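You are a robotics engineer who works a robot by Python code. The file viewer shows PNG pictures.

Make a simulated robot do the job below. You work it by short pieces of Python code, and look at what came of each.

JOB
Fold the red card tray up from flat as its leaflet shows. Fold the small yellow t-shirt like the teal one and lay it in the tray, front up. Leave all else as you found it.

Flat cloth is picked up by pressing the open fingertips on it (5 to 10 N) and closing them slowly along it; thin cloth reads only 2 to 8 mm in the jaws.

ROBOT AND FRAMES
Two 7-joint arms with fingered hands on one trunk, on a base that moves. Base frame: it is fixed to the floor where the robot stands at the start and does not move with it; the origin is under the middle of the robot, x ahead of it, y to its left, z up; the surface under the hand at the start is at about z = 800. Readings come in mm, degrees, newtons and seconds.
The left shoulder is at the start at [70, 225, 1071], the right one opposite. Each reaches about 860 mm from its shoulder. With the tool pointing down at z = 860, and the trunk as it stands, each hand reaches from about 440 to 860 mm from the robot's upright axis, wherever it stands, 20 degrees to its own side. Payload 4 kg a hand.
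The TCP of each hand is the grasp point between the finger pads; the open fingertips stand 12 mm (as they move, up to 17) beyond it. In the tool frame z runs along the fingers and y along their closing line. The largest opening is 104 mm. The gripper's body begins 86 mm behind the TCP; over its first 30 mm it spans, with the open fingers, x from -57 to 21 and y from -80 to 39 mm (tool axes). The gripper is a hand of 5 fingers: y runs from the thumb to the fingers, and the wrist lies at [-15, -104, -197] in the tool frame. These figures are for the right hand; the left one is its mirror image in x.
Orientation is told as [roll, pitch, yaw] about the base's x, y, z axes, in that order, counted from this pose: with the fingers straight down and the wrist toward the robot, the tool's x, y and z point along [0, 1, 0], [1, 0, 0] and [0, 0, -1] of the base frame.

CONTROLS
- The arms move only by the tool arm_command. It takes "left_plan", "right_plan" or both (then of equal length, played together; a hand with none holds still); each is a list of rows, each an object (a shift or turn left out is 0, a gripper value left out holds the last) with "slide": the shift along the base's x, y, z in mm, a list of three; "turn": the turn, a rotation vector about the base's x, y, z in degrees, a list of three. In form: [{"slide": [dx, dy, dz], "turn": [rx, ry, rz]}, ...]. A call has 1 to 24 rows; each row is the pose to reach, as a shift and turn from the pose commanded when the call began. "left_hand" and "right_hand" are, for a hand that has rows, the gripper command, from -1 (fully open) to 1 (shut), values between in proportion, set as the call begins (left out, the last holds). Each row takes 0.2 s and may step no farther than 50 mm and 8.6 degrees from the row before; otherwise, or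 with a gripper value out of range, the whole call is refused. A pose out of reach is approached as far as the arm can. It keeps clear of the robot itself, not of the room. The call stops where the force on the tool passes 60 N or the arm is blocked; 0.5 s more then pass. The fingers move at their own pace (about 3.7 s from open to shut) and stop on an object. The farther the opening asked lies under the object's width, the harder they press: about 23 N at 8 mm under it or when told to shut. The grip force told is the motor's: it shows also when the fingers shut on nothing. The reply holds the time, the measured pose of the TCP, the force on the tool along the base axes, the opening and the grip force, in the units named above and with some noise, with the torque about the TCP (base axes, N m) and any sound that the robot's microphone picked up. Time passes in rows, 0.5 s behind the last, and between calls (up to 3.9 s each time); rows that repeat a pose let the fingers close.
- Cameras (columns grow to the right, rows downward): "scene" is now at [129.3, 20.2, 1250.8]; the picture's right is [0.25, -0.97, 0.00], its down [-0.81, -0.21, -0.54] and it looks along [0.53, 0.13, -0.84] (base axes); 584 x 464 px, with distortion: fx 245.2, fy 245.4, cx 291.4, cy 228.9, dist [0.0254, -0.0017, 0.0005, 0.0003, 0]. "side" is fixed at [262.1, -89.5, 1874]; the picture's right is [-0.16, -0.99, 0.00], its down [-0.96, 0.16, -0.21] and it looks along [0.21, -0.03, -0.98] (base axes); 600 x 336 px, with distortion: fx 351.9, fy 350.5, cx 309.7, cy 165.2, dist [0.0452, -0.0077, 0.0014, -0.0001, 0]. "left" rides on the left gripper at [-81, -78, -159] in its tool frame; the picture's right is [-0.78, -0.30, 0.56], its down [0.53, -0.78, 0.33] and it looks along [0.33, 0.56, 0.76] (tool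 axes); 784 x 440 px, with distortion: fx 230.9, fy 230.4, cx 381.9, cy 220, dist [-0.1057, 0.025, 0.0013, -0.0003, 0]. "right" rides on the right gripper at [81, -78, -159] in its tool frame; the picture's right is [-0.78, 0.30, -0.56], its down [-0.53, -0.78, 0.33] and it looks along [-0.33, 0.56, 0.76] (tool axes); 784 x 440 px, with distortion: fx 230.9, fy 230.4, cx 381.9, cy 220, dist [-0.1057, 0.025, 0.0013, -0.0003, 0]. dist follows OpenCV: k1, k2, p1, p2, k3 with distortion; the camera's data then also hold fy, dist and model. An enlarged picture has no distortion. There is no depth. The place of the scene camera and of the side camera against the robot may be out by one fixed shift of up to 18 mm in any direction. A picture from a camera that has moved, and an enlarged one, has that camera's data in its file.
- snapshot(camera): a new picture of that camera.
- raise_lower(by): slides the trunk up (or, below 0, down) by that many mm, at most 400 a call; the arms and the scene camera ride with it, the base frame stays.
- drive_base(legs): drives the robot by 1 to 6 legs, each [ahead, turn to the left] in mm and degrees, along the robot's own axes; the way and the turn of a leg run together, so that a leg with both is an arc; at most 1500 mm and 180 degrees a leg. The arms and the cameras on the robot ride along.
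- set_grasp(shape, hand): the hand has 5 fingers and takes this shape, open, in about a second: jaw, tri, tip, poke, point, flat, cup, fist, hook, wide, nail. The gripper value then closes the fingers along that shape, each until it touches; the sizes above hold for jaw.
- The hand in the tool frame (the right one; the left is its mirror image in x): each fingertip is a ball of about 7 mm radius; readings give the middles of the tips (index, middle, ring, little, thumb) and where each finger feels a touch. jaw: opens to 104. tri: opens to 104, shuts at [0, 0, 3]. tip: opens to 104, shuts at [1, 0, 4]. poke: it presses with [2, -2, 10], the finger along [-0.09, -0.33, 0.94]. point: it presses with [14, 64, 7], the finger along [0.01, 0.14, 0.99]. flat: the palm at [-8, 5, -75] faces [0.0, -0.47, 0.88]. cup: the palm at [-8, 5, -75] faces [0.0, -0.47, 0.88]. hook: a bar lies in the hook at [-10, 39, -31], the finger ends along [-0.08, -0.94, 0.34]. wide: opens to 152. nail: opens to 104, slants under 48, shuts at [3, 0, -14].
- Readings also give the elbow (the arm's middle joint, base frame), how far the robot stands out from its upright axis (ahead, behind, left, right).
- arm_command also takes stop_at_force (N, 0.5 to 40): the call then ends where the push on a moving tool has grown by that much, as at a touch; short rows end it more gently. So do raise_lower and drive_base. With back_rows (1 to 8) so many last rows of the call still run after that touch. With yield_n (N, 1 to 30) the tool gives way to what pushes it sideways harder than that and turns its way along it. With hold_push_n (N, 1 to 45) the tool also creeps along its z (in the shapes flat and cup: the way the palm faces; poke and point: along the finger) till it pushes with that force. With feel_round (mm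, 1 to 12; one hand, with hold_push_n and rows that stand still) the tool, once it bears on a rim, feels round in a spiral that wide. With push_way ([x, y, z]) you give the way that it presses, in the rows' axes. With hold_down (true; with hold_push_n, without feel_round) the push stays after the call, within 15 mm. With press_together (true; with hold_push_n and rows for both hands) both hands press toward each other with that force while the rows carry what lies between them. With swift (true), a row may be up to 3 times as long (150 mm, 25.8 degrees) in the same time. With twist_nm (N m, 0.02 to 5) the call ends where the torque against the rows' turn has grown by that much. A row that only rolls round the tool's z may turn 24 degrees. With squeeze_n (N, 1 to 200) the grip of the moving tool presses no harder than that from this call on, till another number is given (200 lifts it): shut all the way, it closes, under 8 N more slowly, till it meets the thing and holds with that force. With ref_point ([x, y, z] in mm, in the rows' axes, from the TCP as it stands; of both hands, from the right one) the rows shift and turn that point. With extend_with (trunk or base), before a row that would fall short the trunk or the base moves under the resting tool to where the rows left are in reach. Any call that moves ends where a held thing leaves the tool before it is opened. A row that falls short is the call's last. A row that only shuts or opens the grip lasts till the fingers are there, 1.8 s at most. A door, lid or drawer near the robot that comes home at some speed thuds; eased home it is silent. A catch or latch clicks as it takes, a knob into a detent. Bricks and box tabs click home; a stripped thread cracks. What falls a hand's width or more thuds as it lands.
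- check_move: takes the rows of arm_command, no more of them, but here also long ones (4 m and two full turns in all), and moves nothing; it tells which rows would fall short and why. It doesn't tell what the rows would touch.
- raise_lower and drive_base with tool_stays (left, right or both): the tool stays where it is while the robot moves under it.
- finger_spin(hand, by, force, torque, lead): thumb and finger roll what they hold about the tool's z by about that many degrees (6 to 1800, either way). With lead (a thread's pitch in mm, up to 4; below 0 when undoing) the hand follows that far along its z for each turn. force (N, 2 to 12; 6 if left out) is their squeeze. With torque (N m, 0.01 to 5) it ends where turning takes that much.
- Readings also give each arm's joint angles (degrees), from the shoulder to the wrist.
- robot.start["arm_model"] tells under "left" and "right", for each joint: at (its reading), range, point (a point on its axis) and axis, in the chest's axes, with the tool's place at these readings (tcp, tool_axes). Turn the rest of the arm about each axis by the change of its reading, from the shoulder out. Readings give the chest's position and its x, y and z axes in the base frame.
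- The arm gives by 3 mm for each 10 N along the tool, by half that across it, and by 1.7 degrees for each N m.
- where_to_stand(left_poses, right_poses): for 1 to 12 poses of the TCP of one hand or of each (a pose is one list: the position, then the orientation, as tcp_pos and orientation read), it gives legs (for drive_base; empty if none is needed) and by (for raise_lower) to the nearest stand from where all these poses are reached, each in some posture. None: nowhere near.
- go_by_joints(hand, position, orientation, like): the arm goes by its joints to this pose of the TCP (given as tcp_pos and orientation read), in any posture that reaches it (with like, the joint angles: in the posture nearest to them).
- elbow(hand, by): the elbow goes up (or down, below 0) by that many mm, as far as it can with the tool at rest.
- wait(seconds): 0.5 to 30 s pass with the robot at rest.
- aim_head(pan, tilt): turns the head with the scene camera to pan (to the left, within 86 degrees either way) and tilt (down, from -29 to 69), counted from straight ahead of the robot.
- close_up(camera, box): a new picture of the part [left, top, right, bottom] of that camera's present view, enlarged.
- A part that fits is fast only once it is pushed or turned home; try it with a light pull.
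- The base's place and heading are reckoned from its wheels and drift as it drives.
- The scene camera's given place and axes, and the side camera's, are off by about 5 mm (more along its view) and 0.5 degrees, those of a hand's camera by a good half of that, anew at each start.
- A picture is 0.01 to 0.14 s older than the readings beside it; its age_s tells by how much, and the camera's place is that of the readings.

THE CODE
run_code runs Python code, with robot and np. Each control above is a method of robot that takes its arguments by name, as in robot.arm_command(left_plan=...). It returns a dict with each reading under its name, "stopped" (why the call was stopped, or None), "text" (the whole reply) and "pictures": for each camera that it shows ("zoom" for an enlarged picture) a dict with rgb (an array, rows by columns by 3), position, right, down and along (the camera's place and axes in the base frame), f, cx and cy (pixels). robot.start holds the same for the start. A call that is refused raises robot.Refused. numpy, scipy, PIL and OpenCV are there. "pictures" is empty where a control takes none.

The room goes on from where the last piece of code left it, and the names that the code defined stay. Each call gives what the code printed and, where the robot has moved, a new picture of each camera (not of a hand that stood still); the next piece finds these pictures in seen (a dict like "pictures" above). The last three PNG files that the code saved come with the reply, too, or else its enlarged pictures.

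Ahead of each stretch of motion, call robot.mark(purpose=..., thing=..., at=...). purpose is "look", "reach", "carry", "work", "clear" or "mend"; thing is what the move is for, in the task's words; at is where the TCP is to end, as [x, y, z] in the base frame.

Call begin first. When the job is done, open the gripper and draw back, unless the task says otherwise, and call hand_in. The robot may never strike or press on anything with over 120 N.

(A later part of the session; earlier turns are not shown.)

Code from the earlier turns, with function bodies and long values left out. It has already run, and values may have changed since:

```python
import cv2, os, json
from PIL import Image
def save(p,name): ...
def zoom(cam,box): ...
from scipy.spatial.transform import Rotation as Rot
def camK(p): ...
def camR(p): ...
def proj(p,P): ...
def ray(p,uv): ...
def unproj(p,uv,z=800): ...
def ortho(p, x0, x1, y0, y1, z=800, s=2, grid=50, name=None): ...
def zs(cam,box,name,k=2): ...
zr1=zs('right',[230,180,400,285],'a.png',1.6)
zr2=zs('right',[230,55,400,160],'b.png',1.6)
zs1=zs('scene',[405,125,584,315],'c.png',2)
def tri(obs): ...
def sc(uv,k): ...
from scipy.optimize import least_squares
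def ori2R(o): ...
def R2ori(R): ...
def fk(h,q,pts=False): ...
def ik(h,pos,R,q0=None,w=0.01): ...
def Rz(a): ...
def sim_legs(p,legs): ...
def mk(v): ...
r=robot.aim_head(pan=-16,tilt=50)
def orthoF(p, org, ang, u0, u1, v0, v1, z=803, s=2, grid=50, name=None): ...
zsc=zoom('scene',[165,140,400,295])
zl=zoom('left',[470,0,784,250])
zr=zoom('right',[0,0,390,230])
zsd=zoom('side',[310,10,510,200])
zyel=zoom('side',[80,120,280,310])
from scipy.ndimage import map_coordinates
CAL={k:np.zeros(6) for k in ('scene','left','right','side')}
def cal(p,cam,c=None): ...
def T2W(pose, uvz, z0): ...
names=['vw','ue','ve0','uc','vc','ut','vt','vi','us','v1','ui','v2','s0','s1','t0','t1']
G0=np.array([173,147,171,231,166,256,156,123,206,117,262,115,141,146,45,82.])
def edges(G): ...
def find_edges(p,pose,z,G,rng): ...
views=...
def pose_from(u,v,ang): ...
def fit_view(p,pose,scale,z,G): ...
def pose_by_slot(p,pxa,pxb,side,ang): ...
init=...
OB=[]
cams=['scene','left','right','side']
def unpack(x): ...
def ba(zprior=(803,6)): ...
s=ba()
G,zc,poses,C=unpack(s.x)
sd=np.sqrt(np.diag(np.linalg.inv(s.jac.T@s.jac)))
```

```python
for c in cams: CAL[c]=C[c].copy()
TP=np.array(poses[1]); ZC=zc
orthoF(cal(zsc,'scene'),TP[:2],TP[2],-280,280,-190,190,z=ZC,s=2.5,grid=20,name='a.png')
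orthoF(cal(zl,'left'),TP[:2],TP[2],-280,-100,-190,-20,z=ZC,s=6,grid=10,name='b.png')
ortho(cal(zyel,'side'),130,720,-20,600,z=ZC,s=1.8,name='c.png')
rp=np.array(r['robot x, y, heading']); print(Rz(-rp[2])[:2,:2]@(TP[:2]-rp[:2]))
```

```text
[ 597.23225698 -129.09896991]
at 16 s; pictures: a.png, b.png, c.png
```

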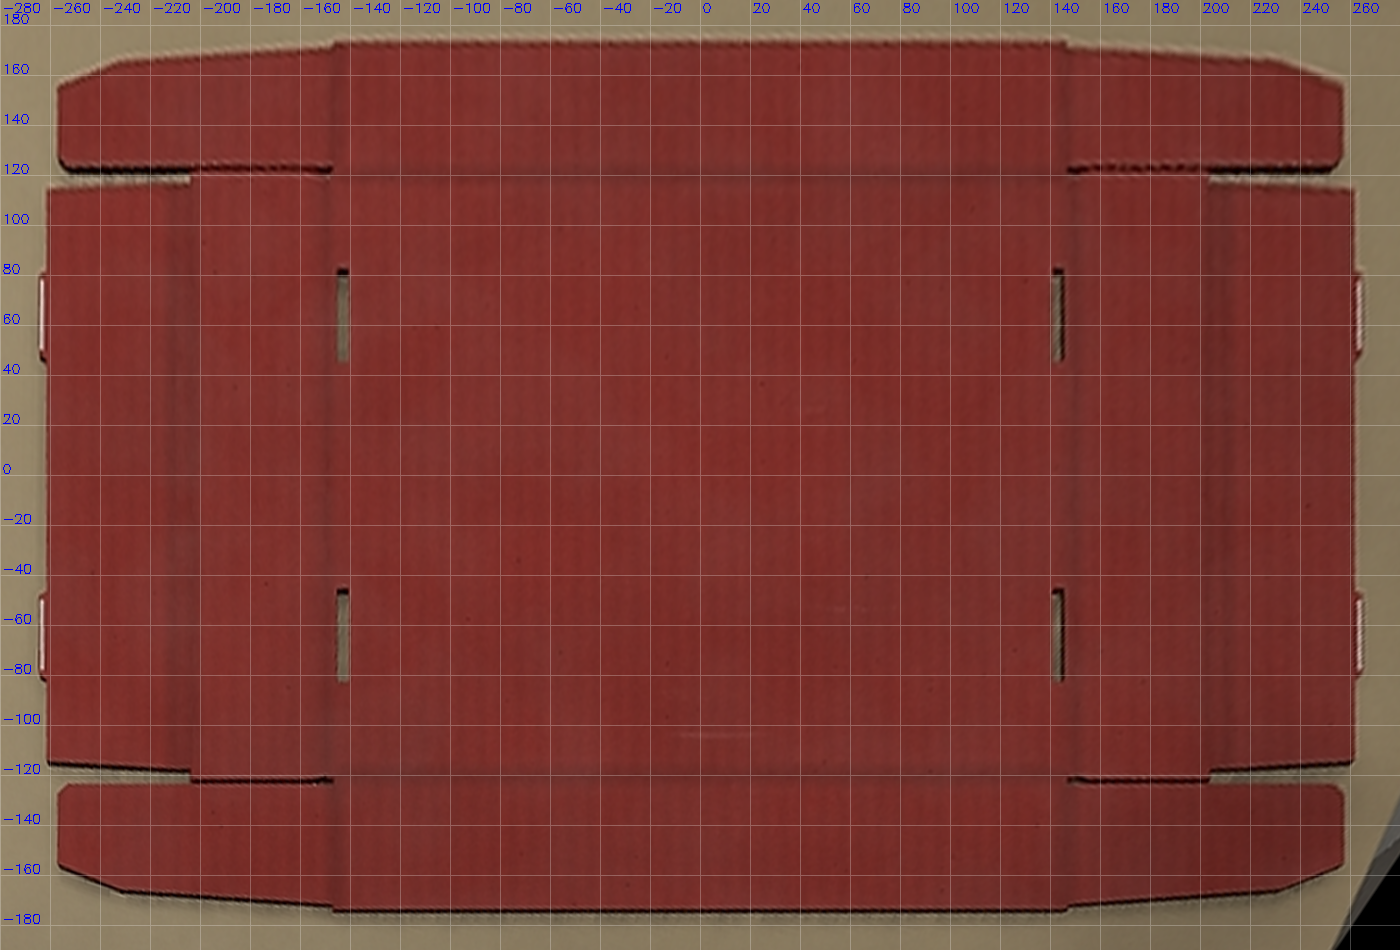

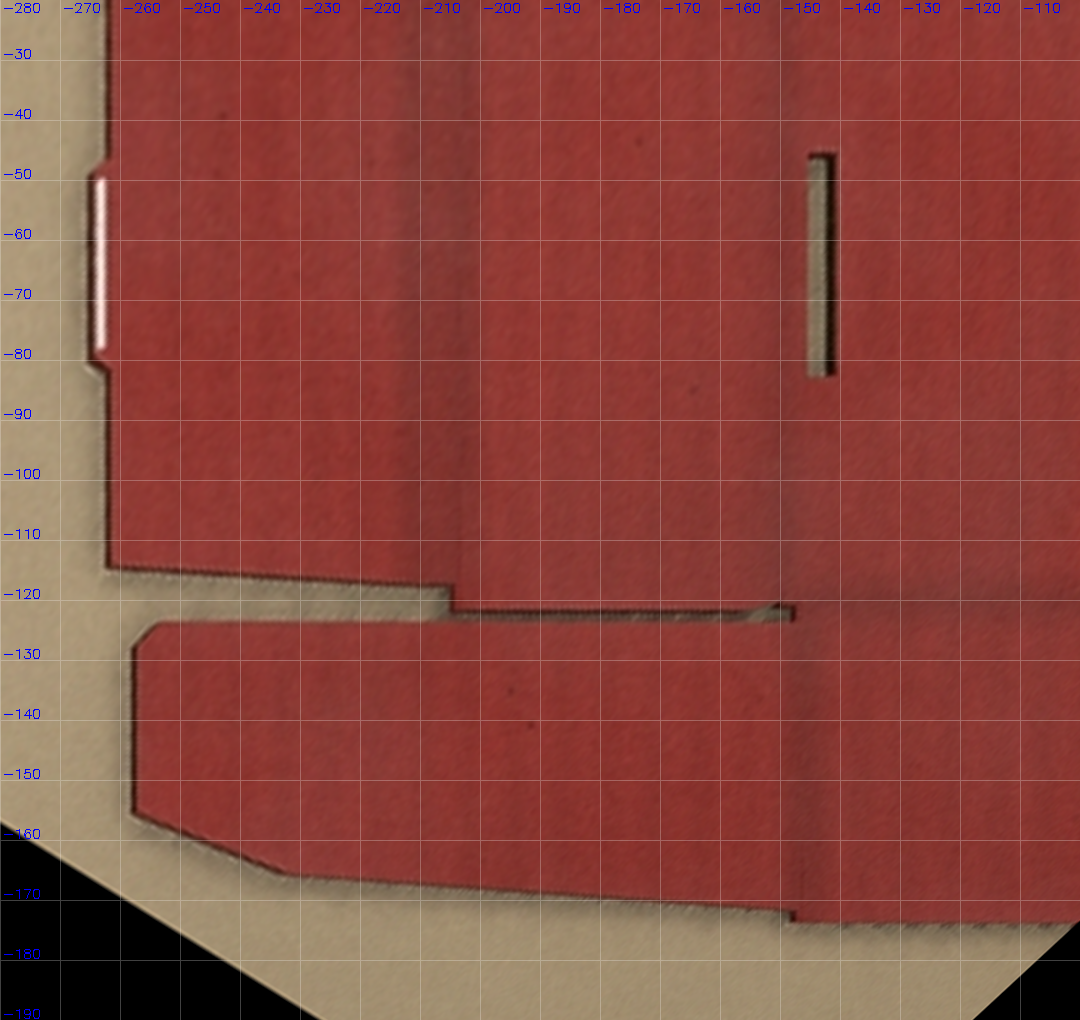

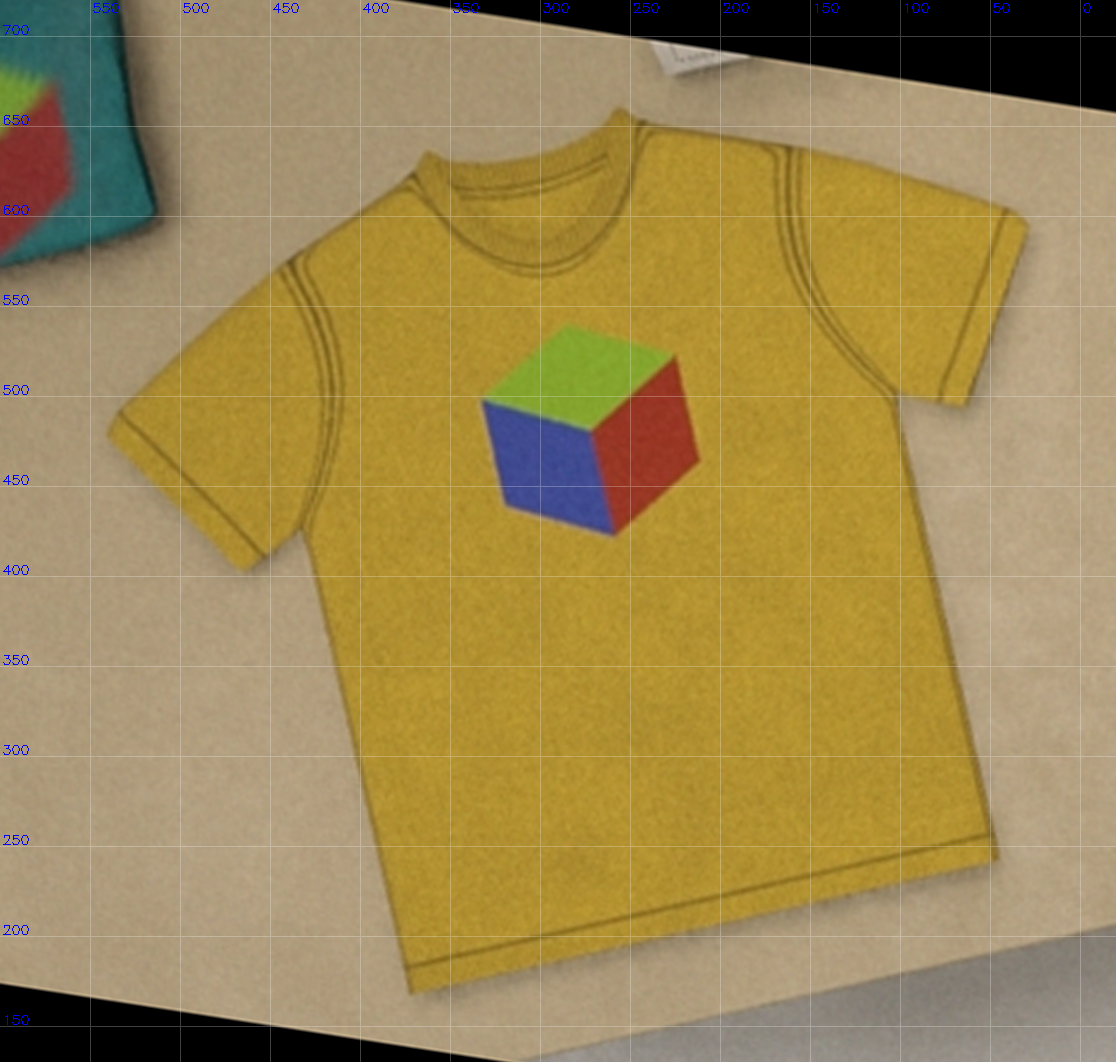

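```python
from scipy.spatial.transform import Slerp
LAST={'r':r}; CMD={}
def meas(h,rr=None):
    rr=LAST['r'] if rr is None else rr
    return np.array(rr[h+'_tcp_pos'],float),ori2R(rr[h+'_orientation'])
def sync(*hs):
    for h in hs or ('left','right'): CMD[h]=meas(h)
sync()
def W(u,v,z): return T2W(TP,[[u,v,z]],ZC)[0]
def Tf(P):
    P=np.atleast_2d(np.asarray(P,float)); a=np.radians(TP[2]); ev=np.array([np.cos(a),np.sin(a)]); eu=np.array([ev[1],-ev[0]]); d=P[:,:2]-TP[:2]
    o=np.c_[d@eu,d@ev,P[:,2]-ZC]; return o[0] if len(o)==1 else o
def Tv(F):
    a=np.radians(TP[2]); return np.array([F[0]*np.sin(a)-F[1]*np.cos(a),F[0]*np.cos(a)+F[1]*np.sin(a),F[2]])
def Wv(f):
    return T2W([0,0,TP[2]],[f],0)[0]
def RT(yaw=0,pitch=0,roll=0): return ori2R([roll,pitch,TP[2]+yaw])
def gv(op): return float(np.clip(1-2*op/104.,-1,1))
def dense(start,wps,blend=0):
    # dense polyline through the waypoints (pos,R), corners rounded by 'blend' mm
    P=[start]+list(wps); pts=[];rs=[]
    for (a,Ra),(b,Rb) in zip(P[:-1],P[1:]):
        rv=Rot.from_matrix(Rb@Ra.T).as_rotvec(); n=max(1,int(np.ceil(max(np.linalg.norm(b-a),np.degrees(np.linalg.norm(rv))*5.8))))
        for t in np.arange(n)/n: pts.append(a+(b-a)*t); rs.append(Rot.from_rotvec(rv*t).as_matrix()@Ra)
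    pts.append(P[-1][0]); rs.append(P[-1][1]); pts=np.array(pts); rs=np.array(rs)
    if blend>0 and len(pts)>4:
        out=pts.copy(); ro=rs.copy(); n=len(pts)
        for i in range(1,n-1):
            k=int(min(blend,i,n-1-i)); out[i]=pts[i-k:i+k+1].mean(0); U,_,Vt=np.linalg.svd(rs[i-k:i+k+1].mean(0)); ro[i]=U@Vt
        pts,rs=out,ro
    return pts,rs
def plen(pts,rs):
    dp=np.linalg.norm(np.diff(pts,axis=0),axis=1); da=np.degrees((Rot.from_matrix(rs[1:])*Rot.from_matrix(rs[:-1]).inv()).magnitude())
    return dp,da
def sample(pts,rs,n,step,ease):
    dp,da=plen(pts,rs); c=np.r_[0,np.cumsum(np.maximum(dp/step,da/8.0)+1e-9)]
    w=np.ones(n)
    if ease and n>=4: w[0]=0.55; w[-1]=0.4; w[-2]=0.8
    s=np.cumsum(w)/w.sum()*c[-1]; idx=np.interp(s,c,np.arange(len(c))); sl=Slerp(np.arange(len(c)),Rot.from_matrix(rs))
    return [(np.array([np.interp(i,np.arange(len(c)),pts[:,k]) for k in range(3)]),sl(min(i,len(c)-1)).as_matrix()) for i in idx]
def need(pts,rs,step,ease):
    dp,da=plen(pts,rs); L=np.maximum(dp/step,da/8.0).sum(); n=max(1,int(np.ceil(L)))
    if ease and L>2: n=int(np.ceil(L+1.25))
    return n
def plan(left=None,right=None,step=45,blend=25,ease=True,n=None):
    D={h:dense(CMD[h],w,blend) for h,w in (('left',left),('right',right)) if w}
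    N=max([need(*d,step,ease) for d in D.values()]+[n or 1])
    return {h:sample(*d,N,step,ease) for h,d in D.items()}
def rows(h,poses,base=None):
    p0,Ra=CMD[h] if base is None else base
    return [{'slide':(p-p0).round(2).tolist(),'turn':np.degrees(Rot.from_matrix(R@Ra.T).as_rotvec()).round(3).tolist()} for p,R in poses]
def chk(pl):
    N=len(next(iter(pl.values()))); idx=np.unique(np.linspace(0,N-1,min(N,24)).round().astype(int))
    rr=robot.check_move(**{h+'_plan':rows(h,[ps[i] for i in idx]) for h,ps in pl.items()}); print('check:',rr['text'][:700]); return rr
KNOWN=set(robot.start.keys())
def show(rr=None,hs=('left','right')):
    rr=LAST['r'] if rr is None else rr
    for h in hs:
        p,R=meas(h,rr); o=R2ori(Rz(-TP[2])@R)
        print(h,'tcp',Tf(p).round(1),'rpy',o.round(1),'F',Tv(rr[h+'_force']).round(1),'open',rr[h+'_opening'],'grip',rr[h+'_gripper_force'])
    ex={k:v for k,v in rr.items() if k not in KNOWN}
    print(' t',rr.get('time_s'),'stopped',rr['stopped'],ex)
def tips(h,rr=None):
    rr=LAST['r'] if rr is None else rr
    p,R=meas(h,rr); return Tf(p+np.array(rr[h+'_fingertips'])@R.T)
def run(pl,quiet=False,**kw):
    N=len(next(iter(pl.values()))); k=int(np.ceil(N/24)); cuts=np.linspace(0,N,k+1).round().astype(int)
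    for a,b in zip(cuts[:-1],cuts[1:]):
        rr=robot.arm_command(**{h+'_plan':rows(h,ps[a:b]) for h,ps in pl.items()},**kw); LAST['r']=rr
        if rr['stopped']:
            sync(*pl.keys()); break
        for h,ps in pl.items():
            CMD[h]=ps[b-1]
            if 'hold_push_n' in kw or 'yield_n' in kw: sync(h)
    if not quiet: show(rr)
    return rr
def mark(purpose,thing,P): robot.mark(purpose=purpose,thing=thing,at=[float(round(x)) for x in P])
Lh=(W(-65,0,30),RT(-90)); Rn=(W(90,-160,30),RT(0,-5))
pl=plan(left=[(W(-200,-20,130),RT(-60)),Lh],right=[Rn]); print(len(pl['left'])); chk(pl)
chk({'right':[(W(90,-160,0),RT(0,-5)),(W(90,-60,50),RT(0,-5)),(W(90,160,0),RT(0,5)),(W(245,0,0),RT(90,-5))]});
```

```text
13
check: every row is in reach
left fingertips at the last pose, as now bent (base frame): [[605.0, -468.0, 825.0], [619.0, -458.0, 824.0], [633.0, -449.0, 828.0], [643.0, -437.0, 847.0], [538.0, -371.0, 826.0]]
right fingertips at the last pose, as now bent (base frame): [[585.0, -598.0, 830.0], [596.0, -611.0, 829.0], [606.0, -625.0, 833.0], [613.0, -639.0, 852.0], [496.0, -674.0, 821.0]]
check: every row is in reach
right fingertips at the last pose, as now bent (base frame): [[724.0, -621.0, 800.0], [737.0, -610.0, 799.0], [750.0, -600.0, 803.0], [764.0, -593.0, 822.0], [800.0, -709.0, 791.0]]
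at 16 s; pictures: scene, side
```

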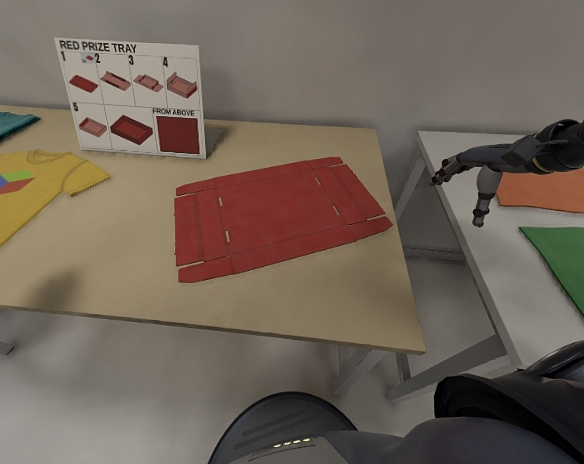

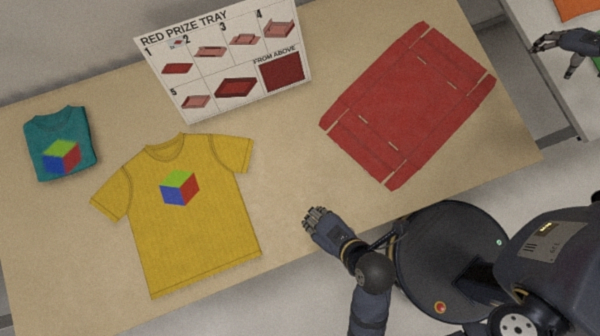

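```python
Lh=(W(-65,0,22),RT(-90)); Rn=(W(90,-160,28),RT(0,-4))
mark('reach','red card tray: near long wall',Rn[0])
r=robot.set_grasp(shape='nail',hand='right'); LAST['r']=r; print(r['right_fingertips'],r['right_opening']); sync()
pl=plan(left=[(W(-170,-15,110),RT(-72)),Lh],right=[(W(150,-165,75),RT(0,-3)),Rn])
r=run(pl,right_hand=gv(45)); print(r['text']); print(tips('right').round(1)); print(tips('left').round(1))
```

```text
[[0.8, 58.2, 3.2], [-9.2, -3.4, -45.7], [-24.6, -9.0, -48.5], [-37.9, -8.6, -54.6], [-0.3, -59.0, 2.6]] 103.1
left tcp [-64.7   0.   21.8] rpy [ -0.1   0.3 -89.8] F [-1.6  0.9 -0.8] open 103.7 grip 0.0
right tcp [  89.7 -160.1   27.8] rpy [ 0.1 -4.   0.3] F [ 0.3 -0.1 -0.1] open 44.2 grip 0.2
 t 20.4 stopped None {"left joints allow a turn about the tool's z of": [30.0, -150.0], "right joints allow a turn about the tool's z of": [80.0, -180.0]}
time_s: 20.4
left_tcp_pos: [574.8, -418.2, 819.4]
left_orientation: [-0.1, 0.3, -52.1]
left_force: [-0.3, 1.8, -0.8]
left_wrist_torque: [-0.3, -0.13, -0.02]
left_opening: 103.7
left_gripper_force: 0.0
left_shape: jaw
left_fingertips: [[-5.9, 58.1, 3.0], [11.1, 59.5, 4.2], [27.5, 60.4, 0.0], [42.3, 56.8, -19.2], [-0.1, -58.7, 1.3]]
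left_joint angles: [66.2, 4.1, -52.9, 60.5, 76.2, -78.5, -43.9]
left_elbow: [221.0, -304.0, 949.0]
right_tcp_pos: [542.7, -638.3, 825.4]
right_orientation: [0.1, -4.0, 38.0]
right_force: [0.1, -0.3, -0.1]
right_wrist_torque: [0.08, -0.15, -0.02]
right_opening: 44.2
right_gripper_force: 0.2
right_shape: nail
right_fingertips: [[0.5, 30.8, -13.9], [-8.9, -3.5, -47.0], [-25.8, -7.3, -54.5], [-35.5, -7.6, -62.0], [1.5, -30.3, -15.0]]
right_joint angles: [-51.1, 124.3, 31.2, 138.7, 36.1, -54.4, 99.6]
right_elbow: [525.0, -978.0, 1180.0]
left joints allow a turn about the tool's z of: [30.0, -150.0]
right joints allow a turn about the tool's z of: [80.0, -180.0]
trunk travel left (down, up): [-566.0, 374.0]
robot x, y, heading: [53.1, -711.1, 35.6]
stands out: [660.0, 270.0, 310.0, 570.0]
chest position: [50.1, -712.7, 1070.8]
chest axes: [[0.8136, 0.5814, -0.0002], [-0.5814, 0.8136, 0.0], [0.0001, 0.0001, 1.0]]
head pan, tilt: [-16.0, 50.0]
[[  89.1 -130.3   43.8]
 [  98.7 -166.8   74.5]
 [ 115.7 -171.    81.6]
 [ 125.4 -171.8   89.1]
 [  88.4 -191.3   40.7]]
[[  -6.6   -5.7   18.5]
 [  -5.3   11.3   17.3]
 [  -4.4   27.7   21.5]
 [  -7.9   42.5   40.7]
 [-123.4   -0.3   20.8]]
at 20 s; pictures: scene, right, left, side
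```

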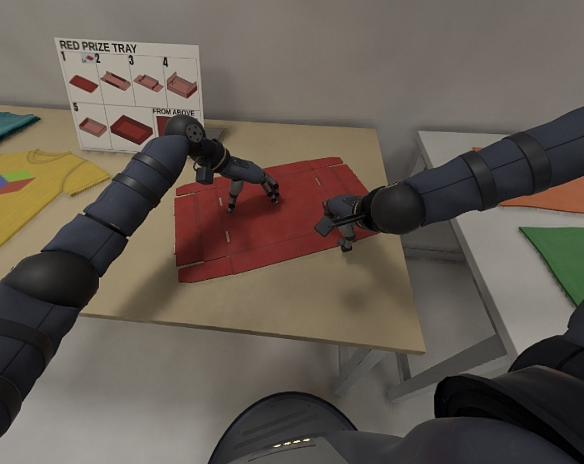

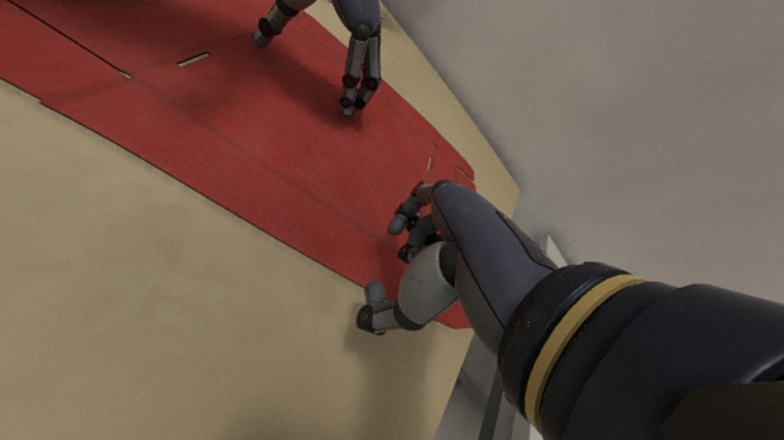

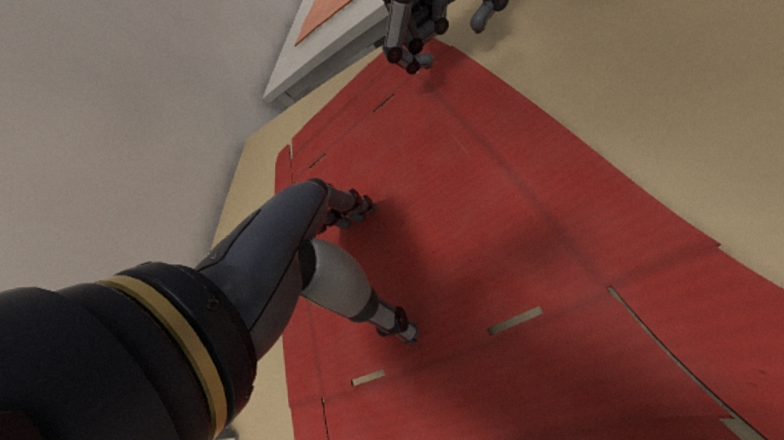

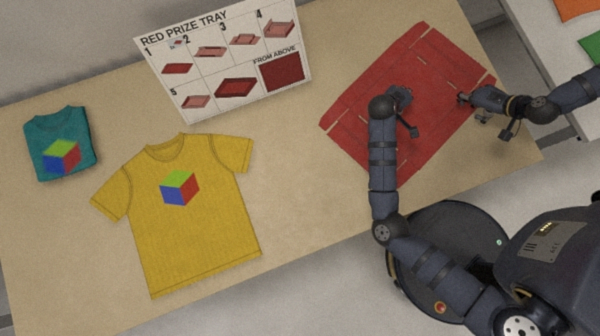

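```python
def marks(p,Pw,im,k,col=(0,255,0),rad=None):
    for P in np.atleast_2d(Pw):
        uv=proj(p,P)[0]; c=(int((uv[0]+.5)*k),int((uv[1]+.5)*k)); cv2.circle(im,c,3,col,-1)
        if rad: cv2.circle(im,c,int(k*p['f']*rad/((P-p['position'])@np.array(p['along']))),col,1)
def tipsW(h,rr=None):
    rr=LAST['r'] if rr is None else rr
    p,R=meas(h,rr); return p+np.array(rr[h+'_fingertips'])@R.T
def zv(cam,box,name,k=1.6,pts=None,rad=None):
    z=cal(zoom(cam,box),cam); im=cv2.resize(z['rgb'],None,fx=k,fy=k,interpolation=cv2.INTER_CUBIC)
    im=(255*(im/255.)**0.75).astype(np.uint8)
    if pts is not None: marks(z,pts,im,k,rad=rad)
    Image.fromarray(im).save(name); return z
tw=tipsW('right')[[0,4]]
za=zv('right',[320,190,460,345],'a.png',2,tw,7)
zb=zv('left',[385,0,525,80],'b.png',1.6,tw,7)
zc_=zv('right',[240,10,400,130],'c.png',1.6,tipsW('left')[[0,1,4]],7)
```

```text
at 20 s; pictures: a.png, b.png, c.png
```

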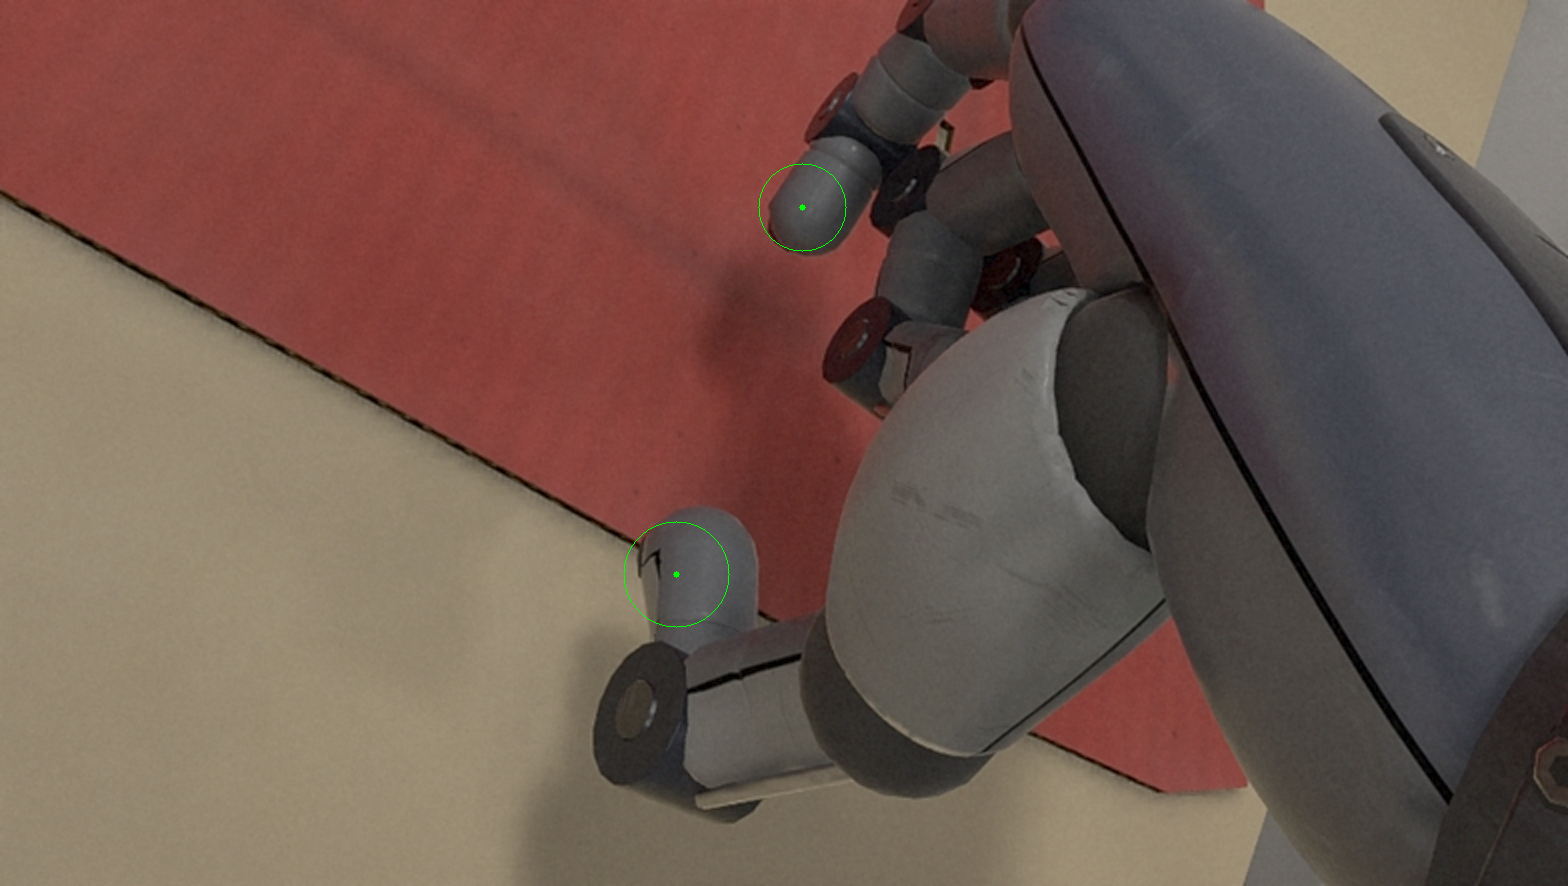

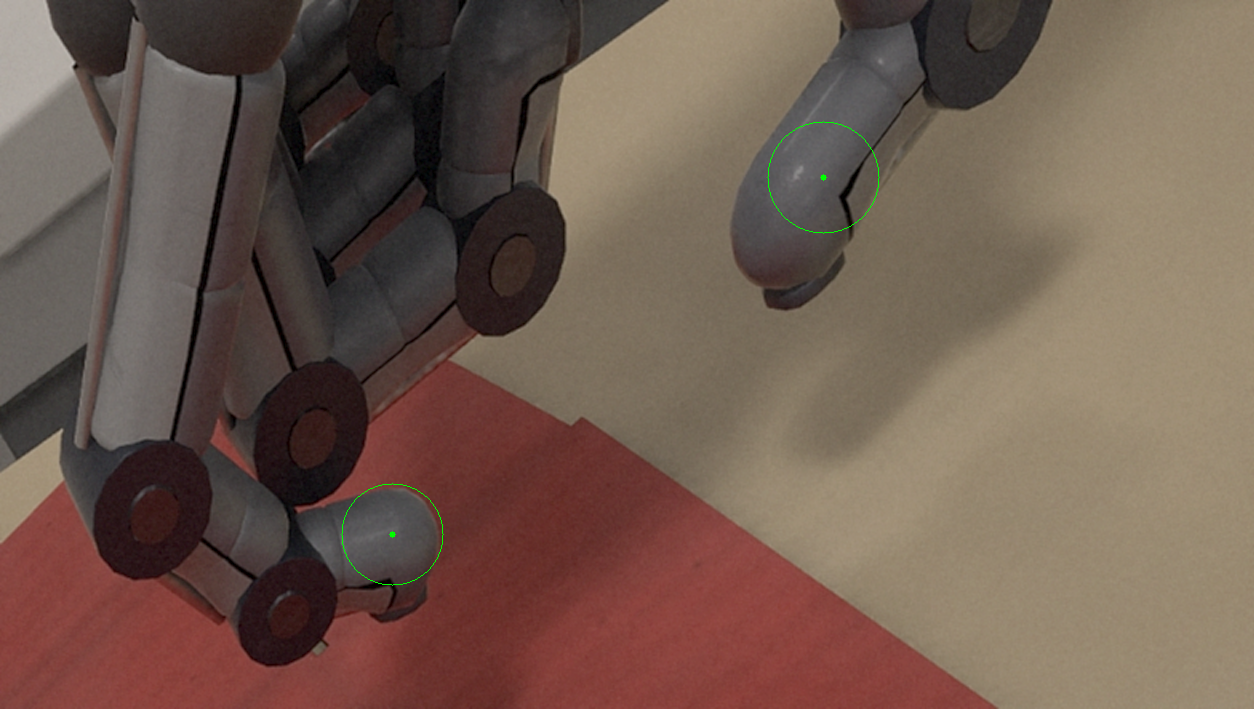

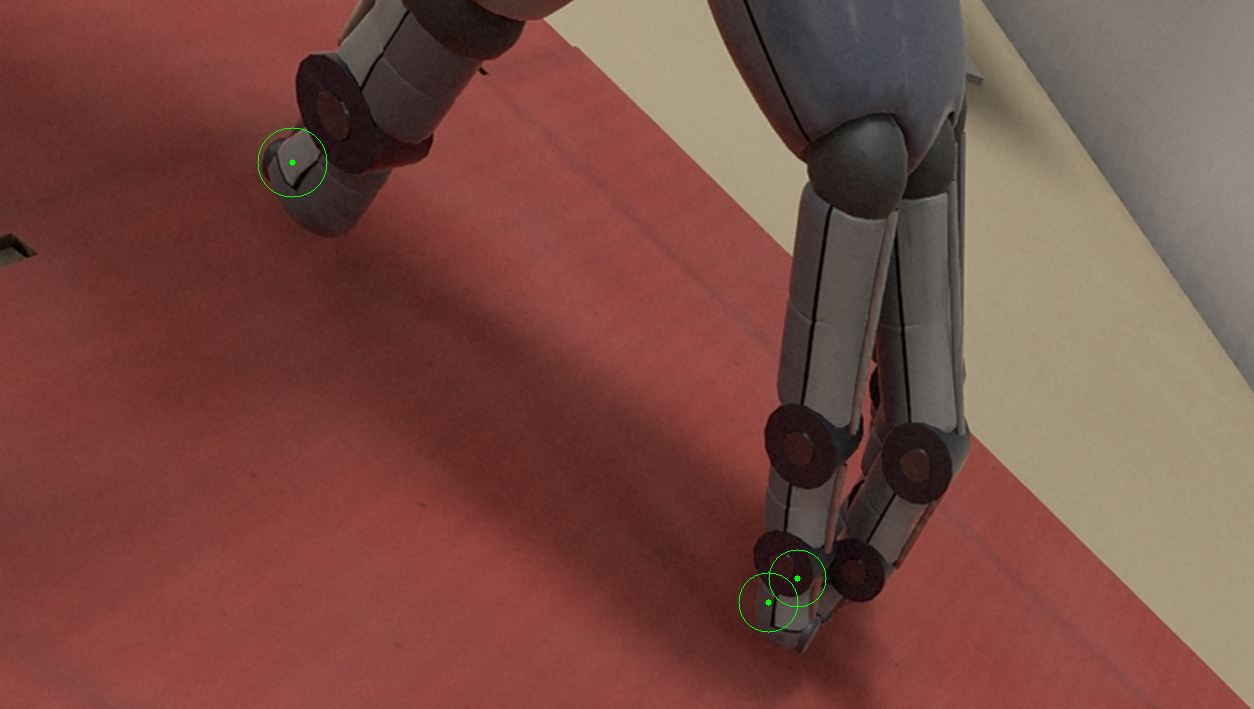

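```python
pR,RR=meas('right')
for n,a,b in (('thumb ball',(703,560),(790,232)),('index ball',(808,215),(392,535)),('thumb joint',(636,708),(992,15)),('index dip',(833,108),(288,613)),('mid dip',(860,340),(512,264))):
    X,e=tri([(za,sc(a,2)),(zb,sc(b,1.6))]); print(n,Tf(X).round(1),'tool',(RR.T@(X-pR)).round(1),e)
def on_u(p,uv,u):
    v=ray(p,[uv])[0]; o=Tf(p['position']); d=Tv(v); return o+d*(u-o[0])/d[0]
def on_v(p,uv,vv):
    v=ray(p,[uv])[0]; o=Tf(p['position']); d=Tv(v); return o+d*(vv-o[1])/d[1]
def on_z(p,uv,z):
    v=ray(p,[uv])[0]; o=Tf(p['position']); d=Tv(v); return o+d*(z-o[2])/d[2]
print(Tf(zb['position']),Tf(za['position']))
for uv in ((775,305),(766,292),(800,305),(842,262),(415,607),(385,620)): print(uv,on_u(zb,sc(uv,1.6),88).round(1))
print('edge',on_z(za,sc((600,520),2),0).round(1),on_z(za,sc((100,243),2),0).round(1),on_z(zb,sc((583,418),1.6),0).round(1),on_z(za,sc((1247,785),2),0).round(1))
```

```text
thumb ball [  92.7 -187.2   36.7] tool [ -2.8 -26.5 -10.8] [1.3, 1.3]
index ball [  90.8 -130.4   43. ] tool [ -1.2  30.6 -13.1] [0.3, 0.3]
thumb joint [  85.6 -210.4   44.1] tool [  4.4 -49.  -19.8] [1.1, 1.1]
index dip [  86.4 -113.5   48. ] tool [  3.1  47.9 -16.9] [0.8, 0.8]
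mid dip [  95.8 -156.4   56.9] tool [ -6.1   5.7 -28.8] [0.9, 0.9]
[-143.3900412   -81.75421416  182.23677995] [  10.29507258 -250.84639455  183.66665038]
(775, 305) [  88.  -182.8   32. ]
(766, 292) [  88.  -182.    34.3]
(800, 305) [  88.  -185.7   29.6]
(842, 262) [  88.  -191.6   30.3]
(415, 607) [  88.  -129.    34.1]
(385, 620) [  88.  -124.8   35.7]
edge [  94.2 -172.6    0. ] [   7.3 -172.7    0. ] [ 149.7 -177.     0. ] [ 260.2 -154.1    0. ]
at 20 s; pictures: none, as the robot has not moved
```

```python
mark('work','red card tray: hold the base down',W(-65,0,10))
pl={'left':[(W(-65,0,16),RT(-90))]*7}
r=run(pl,hold_push_n=12,hold_down=True); print(tips('left').round(1)); print([l for l in r['text'].split('\n') if 'right' not in l[:6]][:14])
```

```text
left tcp [-64.3   0.7  15.6] rpy [  0.5  -1.4 -90. ] F [-2.9  2.  12.4] open 98.2 grip 0.1
right tcp [  89.  -160.9   28.6] rpy [ 0.1 -4.1  0.3] F [ 0.6  0.2 -0.7] open 44.2 grip 0.1
 t 22.3 stopped None {'left_mean force': [-0.26, 2.85, 12.24], 'left_still pressing with': 12, 'left_touch': [None, [8.0, 61.3, 11.7], None, None, [-0.6, -58.6, 9.0]], 'right_mean force': [0.47, -0.48, -0.69], "left joints allow a turn about the tool's z of": [30.0, -150.0]}
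[[  -6.1   -5.2   14. ]
 [  -5.9   11.7   12.9]
 [  -3.9   28.2   17.3]
 [  -8.    42.8   36.6]
 [-122.9    0.7   12.9]]
['time_s: 22.3', 'left_tcp_pos: [575.6, -418.1, 813.2]', 'left_orientation: [0.5, -1.4, -52.3]', 'left_force: [-0.2, 3.5, 12.4]', 'left_mean force: [-0.26, 2.85, 12.24]', 'left_still pressing with: 12', 'left_wrist_torque: [-0.44, -0.36, -0.03]', 'left_opening: 98.2', 'left_gripper_force: 0.1', 'left_shape: jaw', 'left_fingertips: [[-5.9, 58.1, 3.0], [11.0, 58.3, 4.2], [27.5, 60.4, 0.0], [42.3, 56.8, -19.2], [-0.1, -58.7, 1.3]]', 'left_touch: [-, [8.0, 61.3, 11.7], -, -, [-0.6, -58.6, 9.0]]', 'left_joint angles: [64.8, 4.5, -52.2, 60.7, 76.4, -77.0, -45.5]', 'left_elbow: [218.0, -304.0, 942.0]']
at 22 s; pictures: scene, left, side
```

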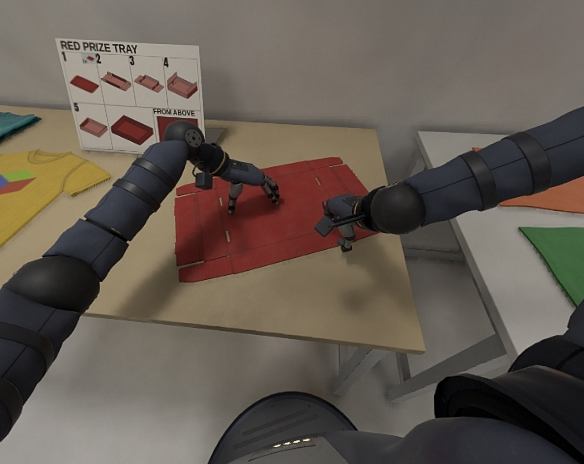

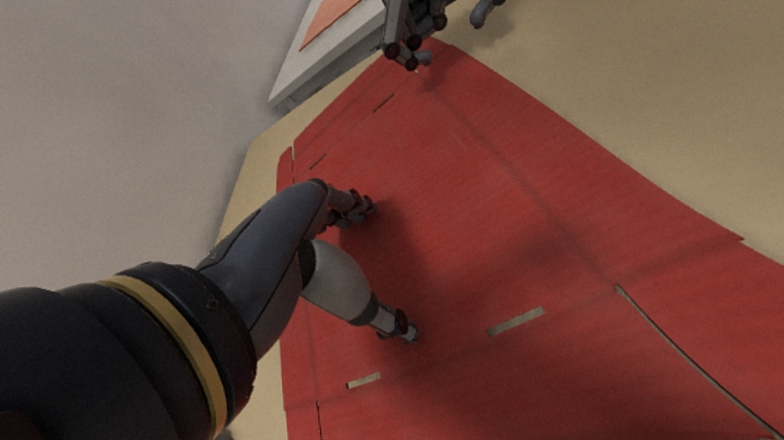

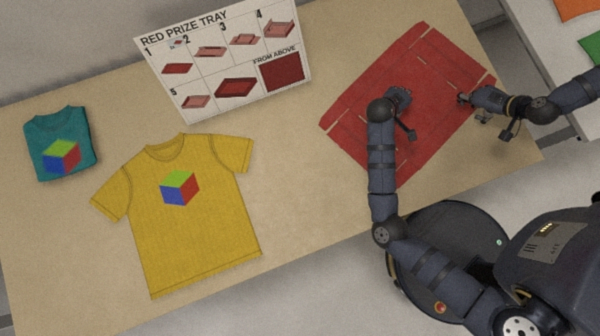

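```python
sync('right')
mark('reach','red card tray: near long wall',W(90,-160,2))
pl={'right':[(W(90,-160,18),RT(0,-4))]+[(W(90,-160,12),RT(0,-4))]*6}
r=run(pl,hold_push_n=3,push_way=[0,0,-1]); print(tips('right').round(1))
za=zv('right',[320,190,460,345],'a.png',1.6,tipsW('right')[[0,4]],7)
zb=zv('left',[400,0,540,80],'b.png',1.6,tipsW('right')[[0,4]],7)
```

```text
left tcp [-64.9   0.6  15.2] rpy [  0.5  -1.3 -90.1] F [-3.9  1.9 11.9] open 96.6 grip 0.0
right tcp [  89.8 -159.8    3.2] rpy [-0.  -4.1 -0.2] F [0.1 0.  0.8] open 44.2 grip 0.1
 t 24.2 stopped None {'left_mean force': [-0.7, 3.75, 11.92], 'left_still pressing with': 12, 'left_touch': [None, [7.8, 61.8, 10.6], None, None, [0.7, -59.2, 10.1]], 'right_mean force': [0.41, -0.05, 0.34], "right joints allow a turn about the tool's z of": [60.0, -170.0]}
[[  89.5 -130.    19.3]
 [  98.7 -166.6   49.9]
 [ 115.6 -171.    57.1]
 [ 125.3 -171.9   64.5]
 [  88.2 -191.1   16. ]]
at 26 s; pictures: scene, right, left, side, a.png, b.png
```

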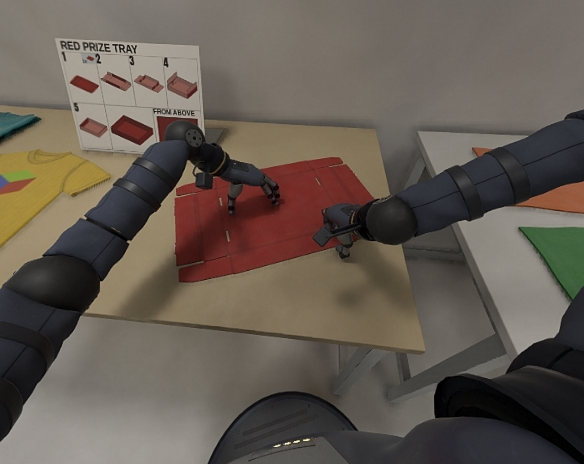

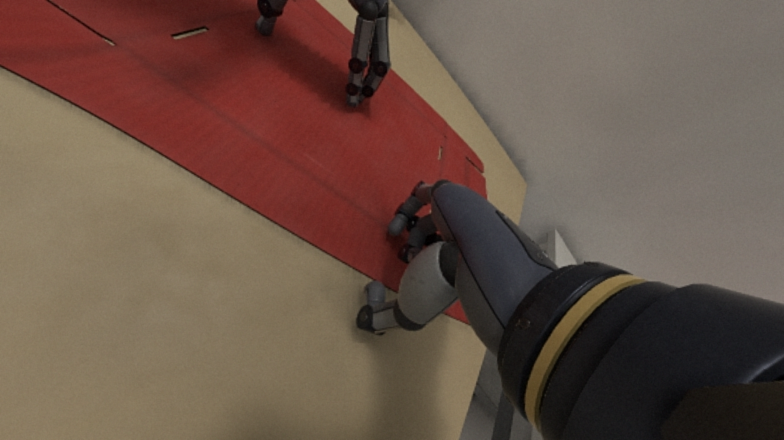

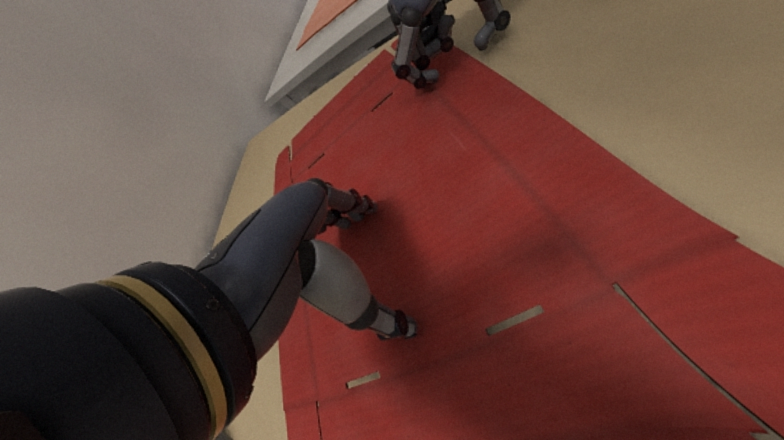

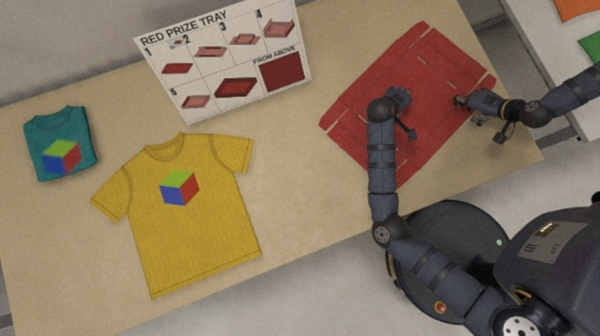

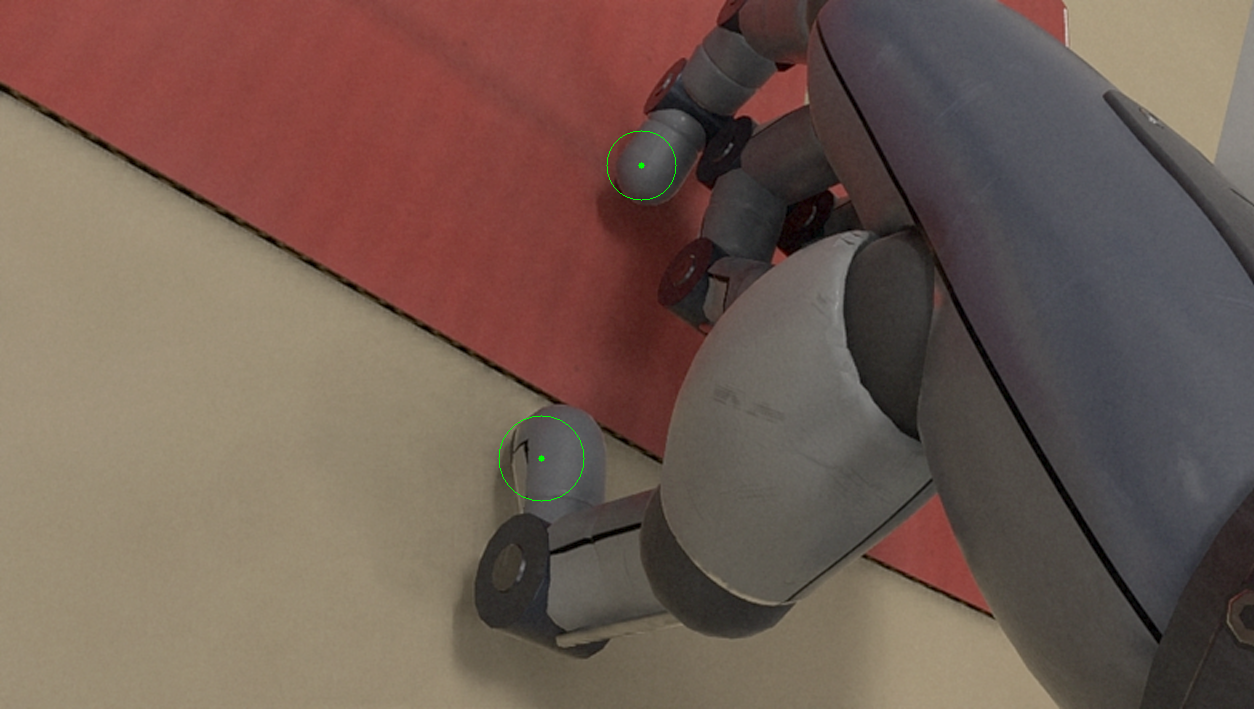

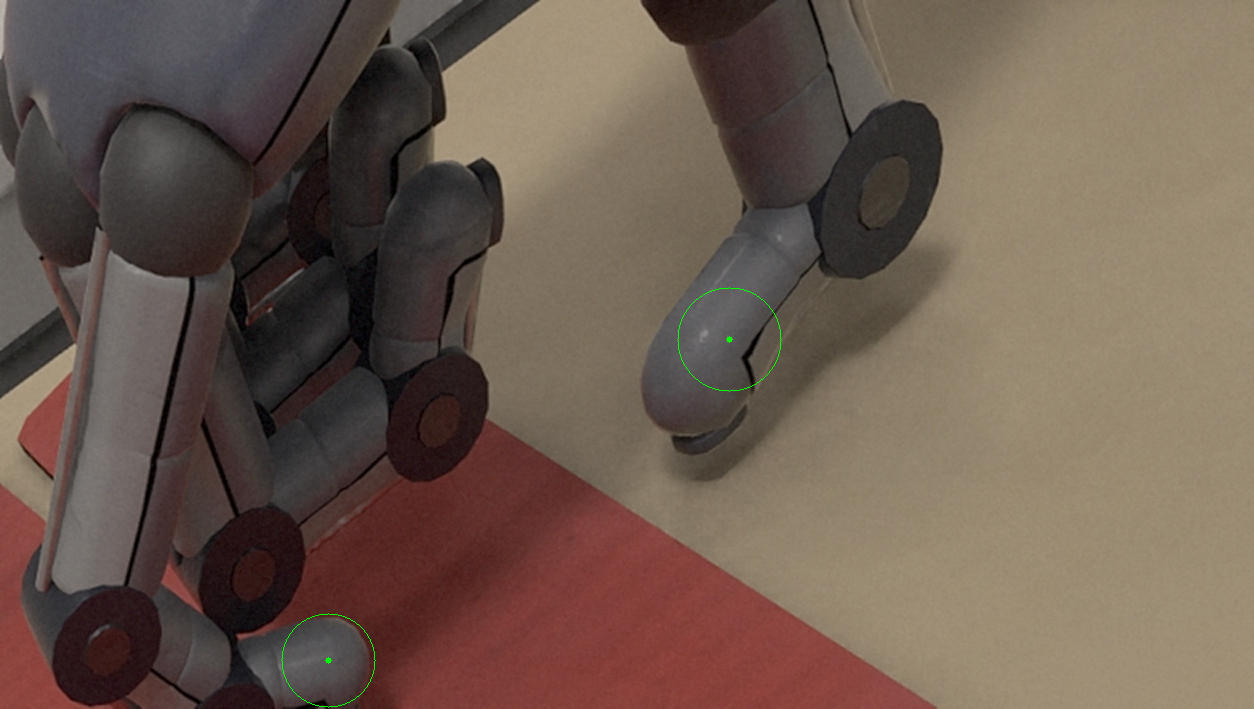

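```python
mark('work','red card tray: near long wall',W(90,-147,0))
p0=Tf(CMD['right'][0])
pl={'right':[(W(90,-160,p0[2]-1),RT(0,-4))]*4+[(W(90,-160+d,p0[2]-1),RT(0,-4)) for d in (3,6,9,11,13)]}
r=run(pl,hold_push_n=3,push_way=[0,0,-1]); print(tips('right').round(1))
za=zv('right',[320,190,460,345],'a.png',1.6)
zb=zv('left',[430,10,530,70],'b.png',1.6)
```

```text
left tcp [-63.5  -0.   15.1] rpy [  0.6  -1.2 -90. ] F [-0.1  3.1 10.5] open 96.2 grip 0.1
right tcp [  89.8 -149.8   -2. ] rpy [-0.2 -3.6 -0. ] F [ 0.5 -6.8  3.5] open 46.9 grip 0.1
 t 29.3 stopped None {'left_still pressing with': 12, 'left_touch': [None, [7.7, 61.2, 10.4], None, None, [0.0, -57.3, 8.2]], 'right_touch': [None, None, None, None, [-1.1, -25.8, -6.9]], "right joints allow a turn about the tool's z of": [60.0, -150.0]}
[[  89.3 -119.9   13.8]
 [  98.6 -156.2   44.7]
 [ 115.4 -160.5   52. ]
 [ 125.1 -161.3   59.5]
 [  89.1 -181.9   10.1]]
at 31 s; pictures: scene, right, side, a.png, b.png
```

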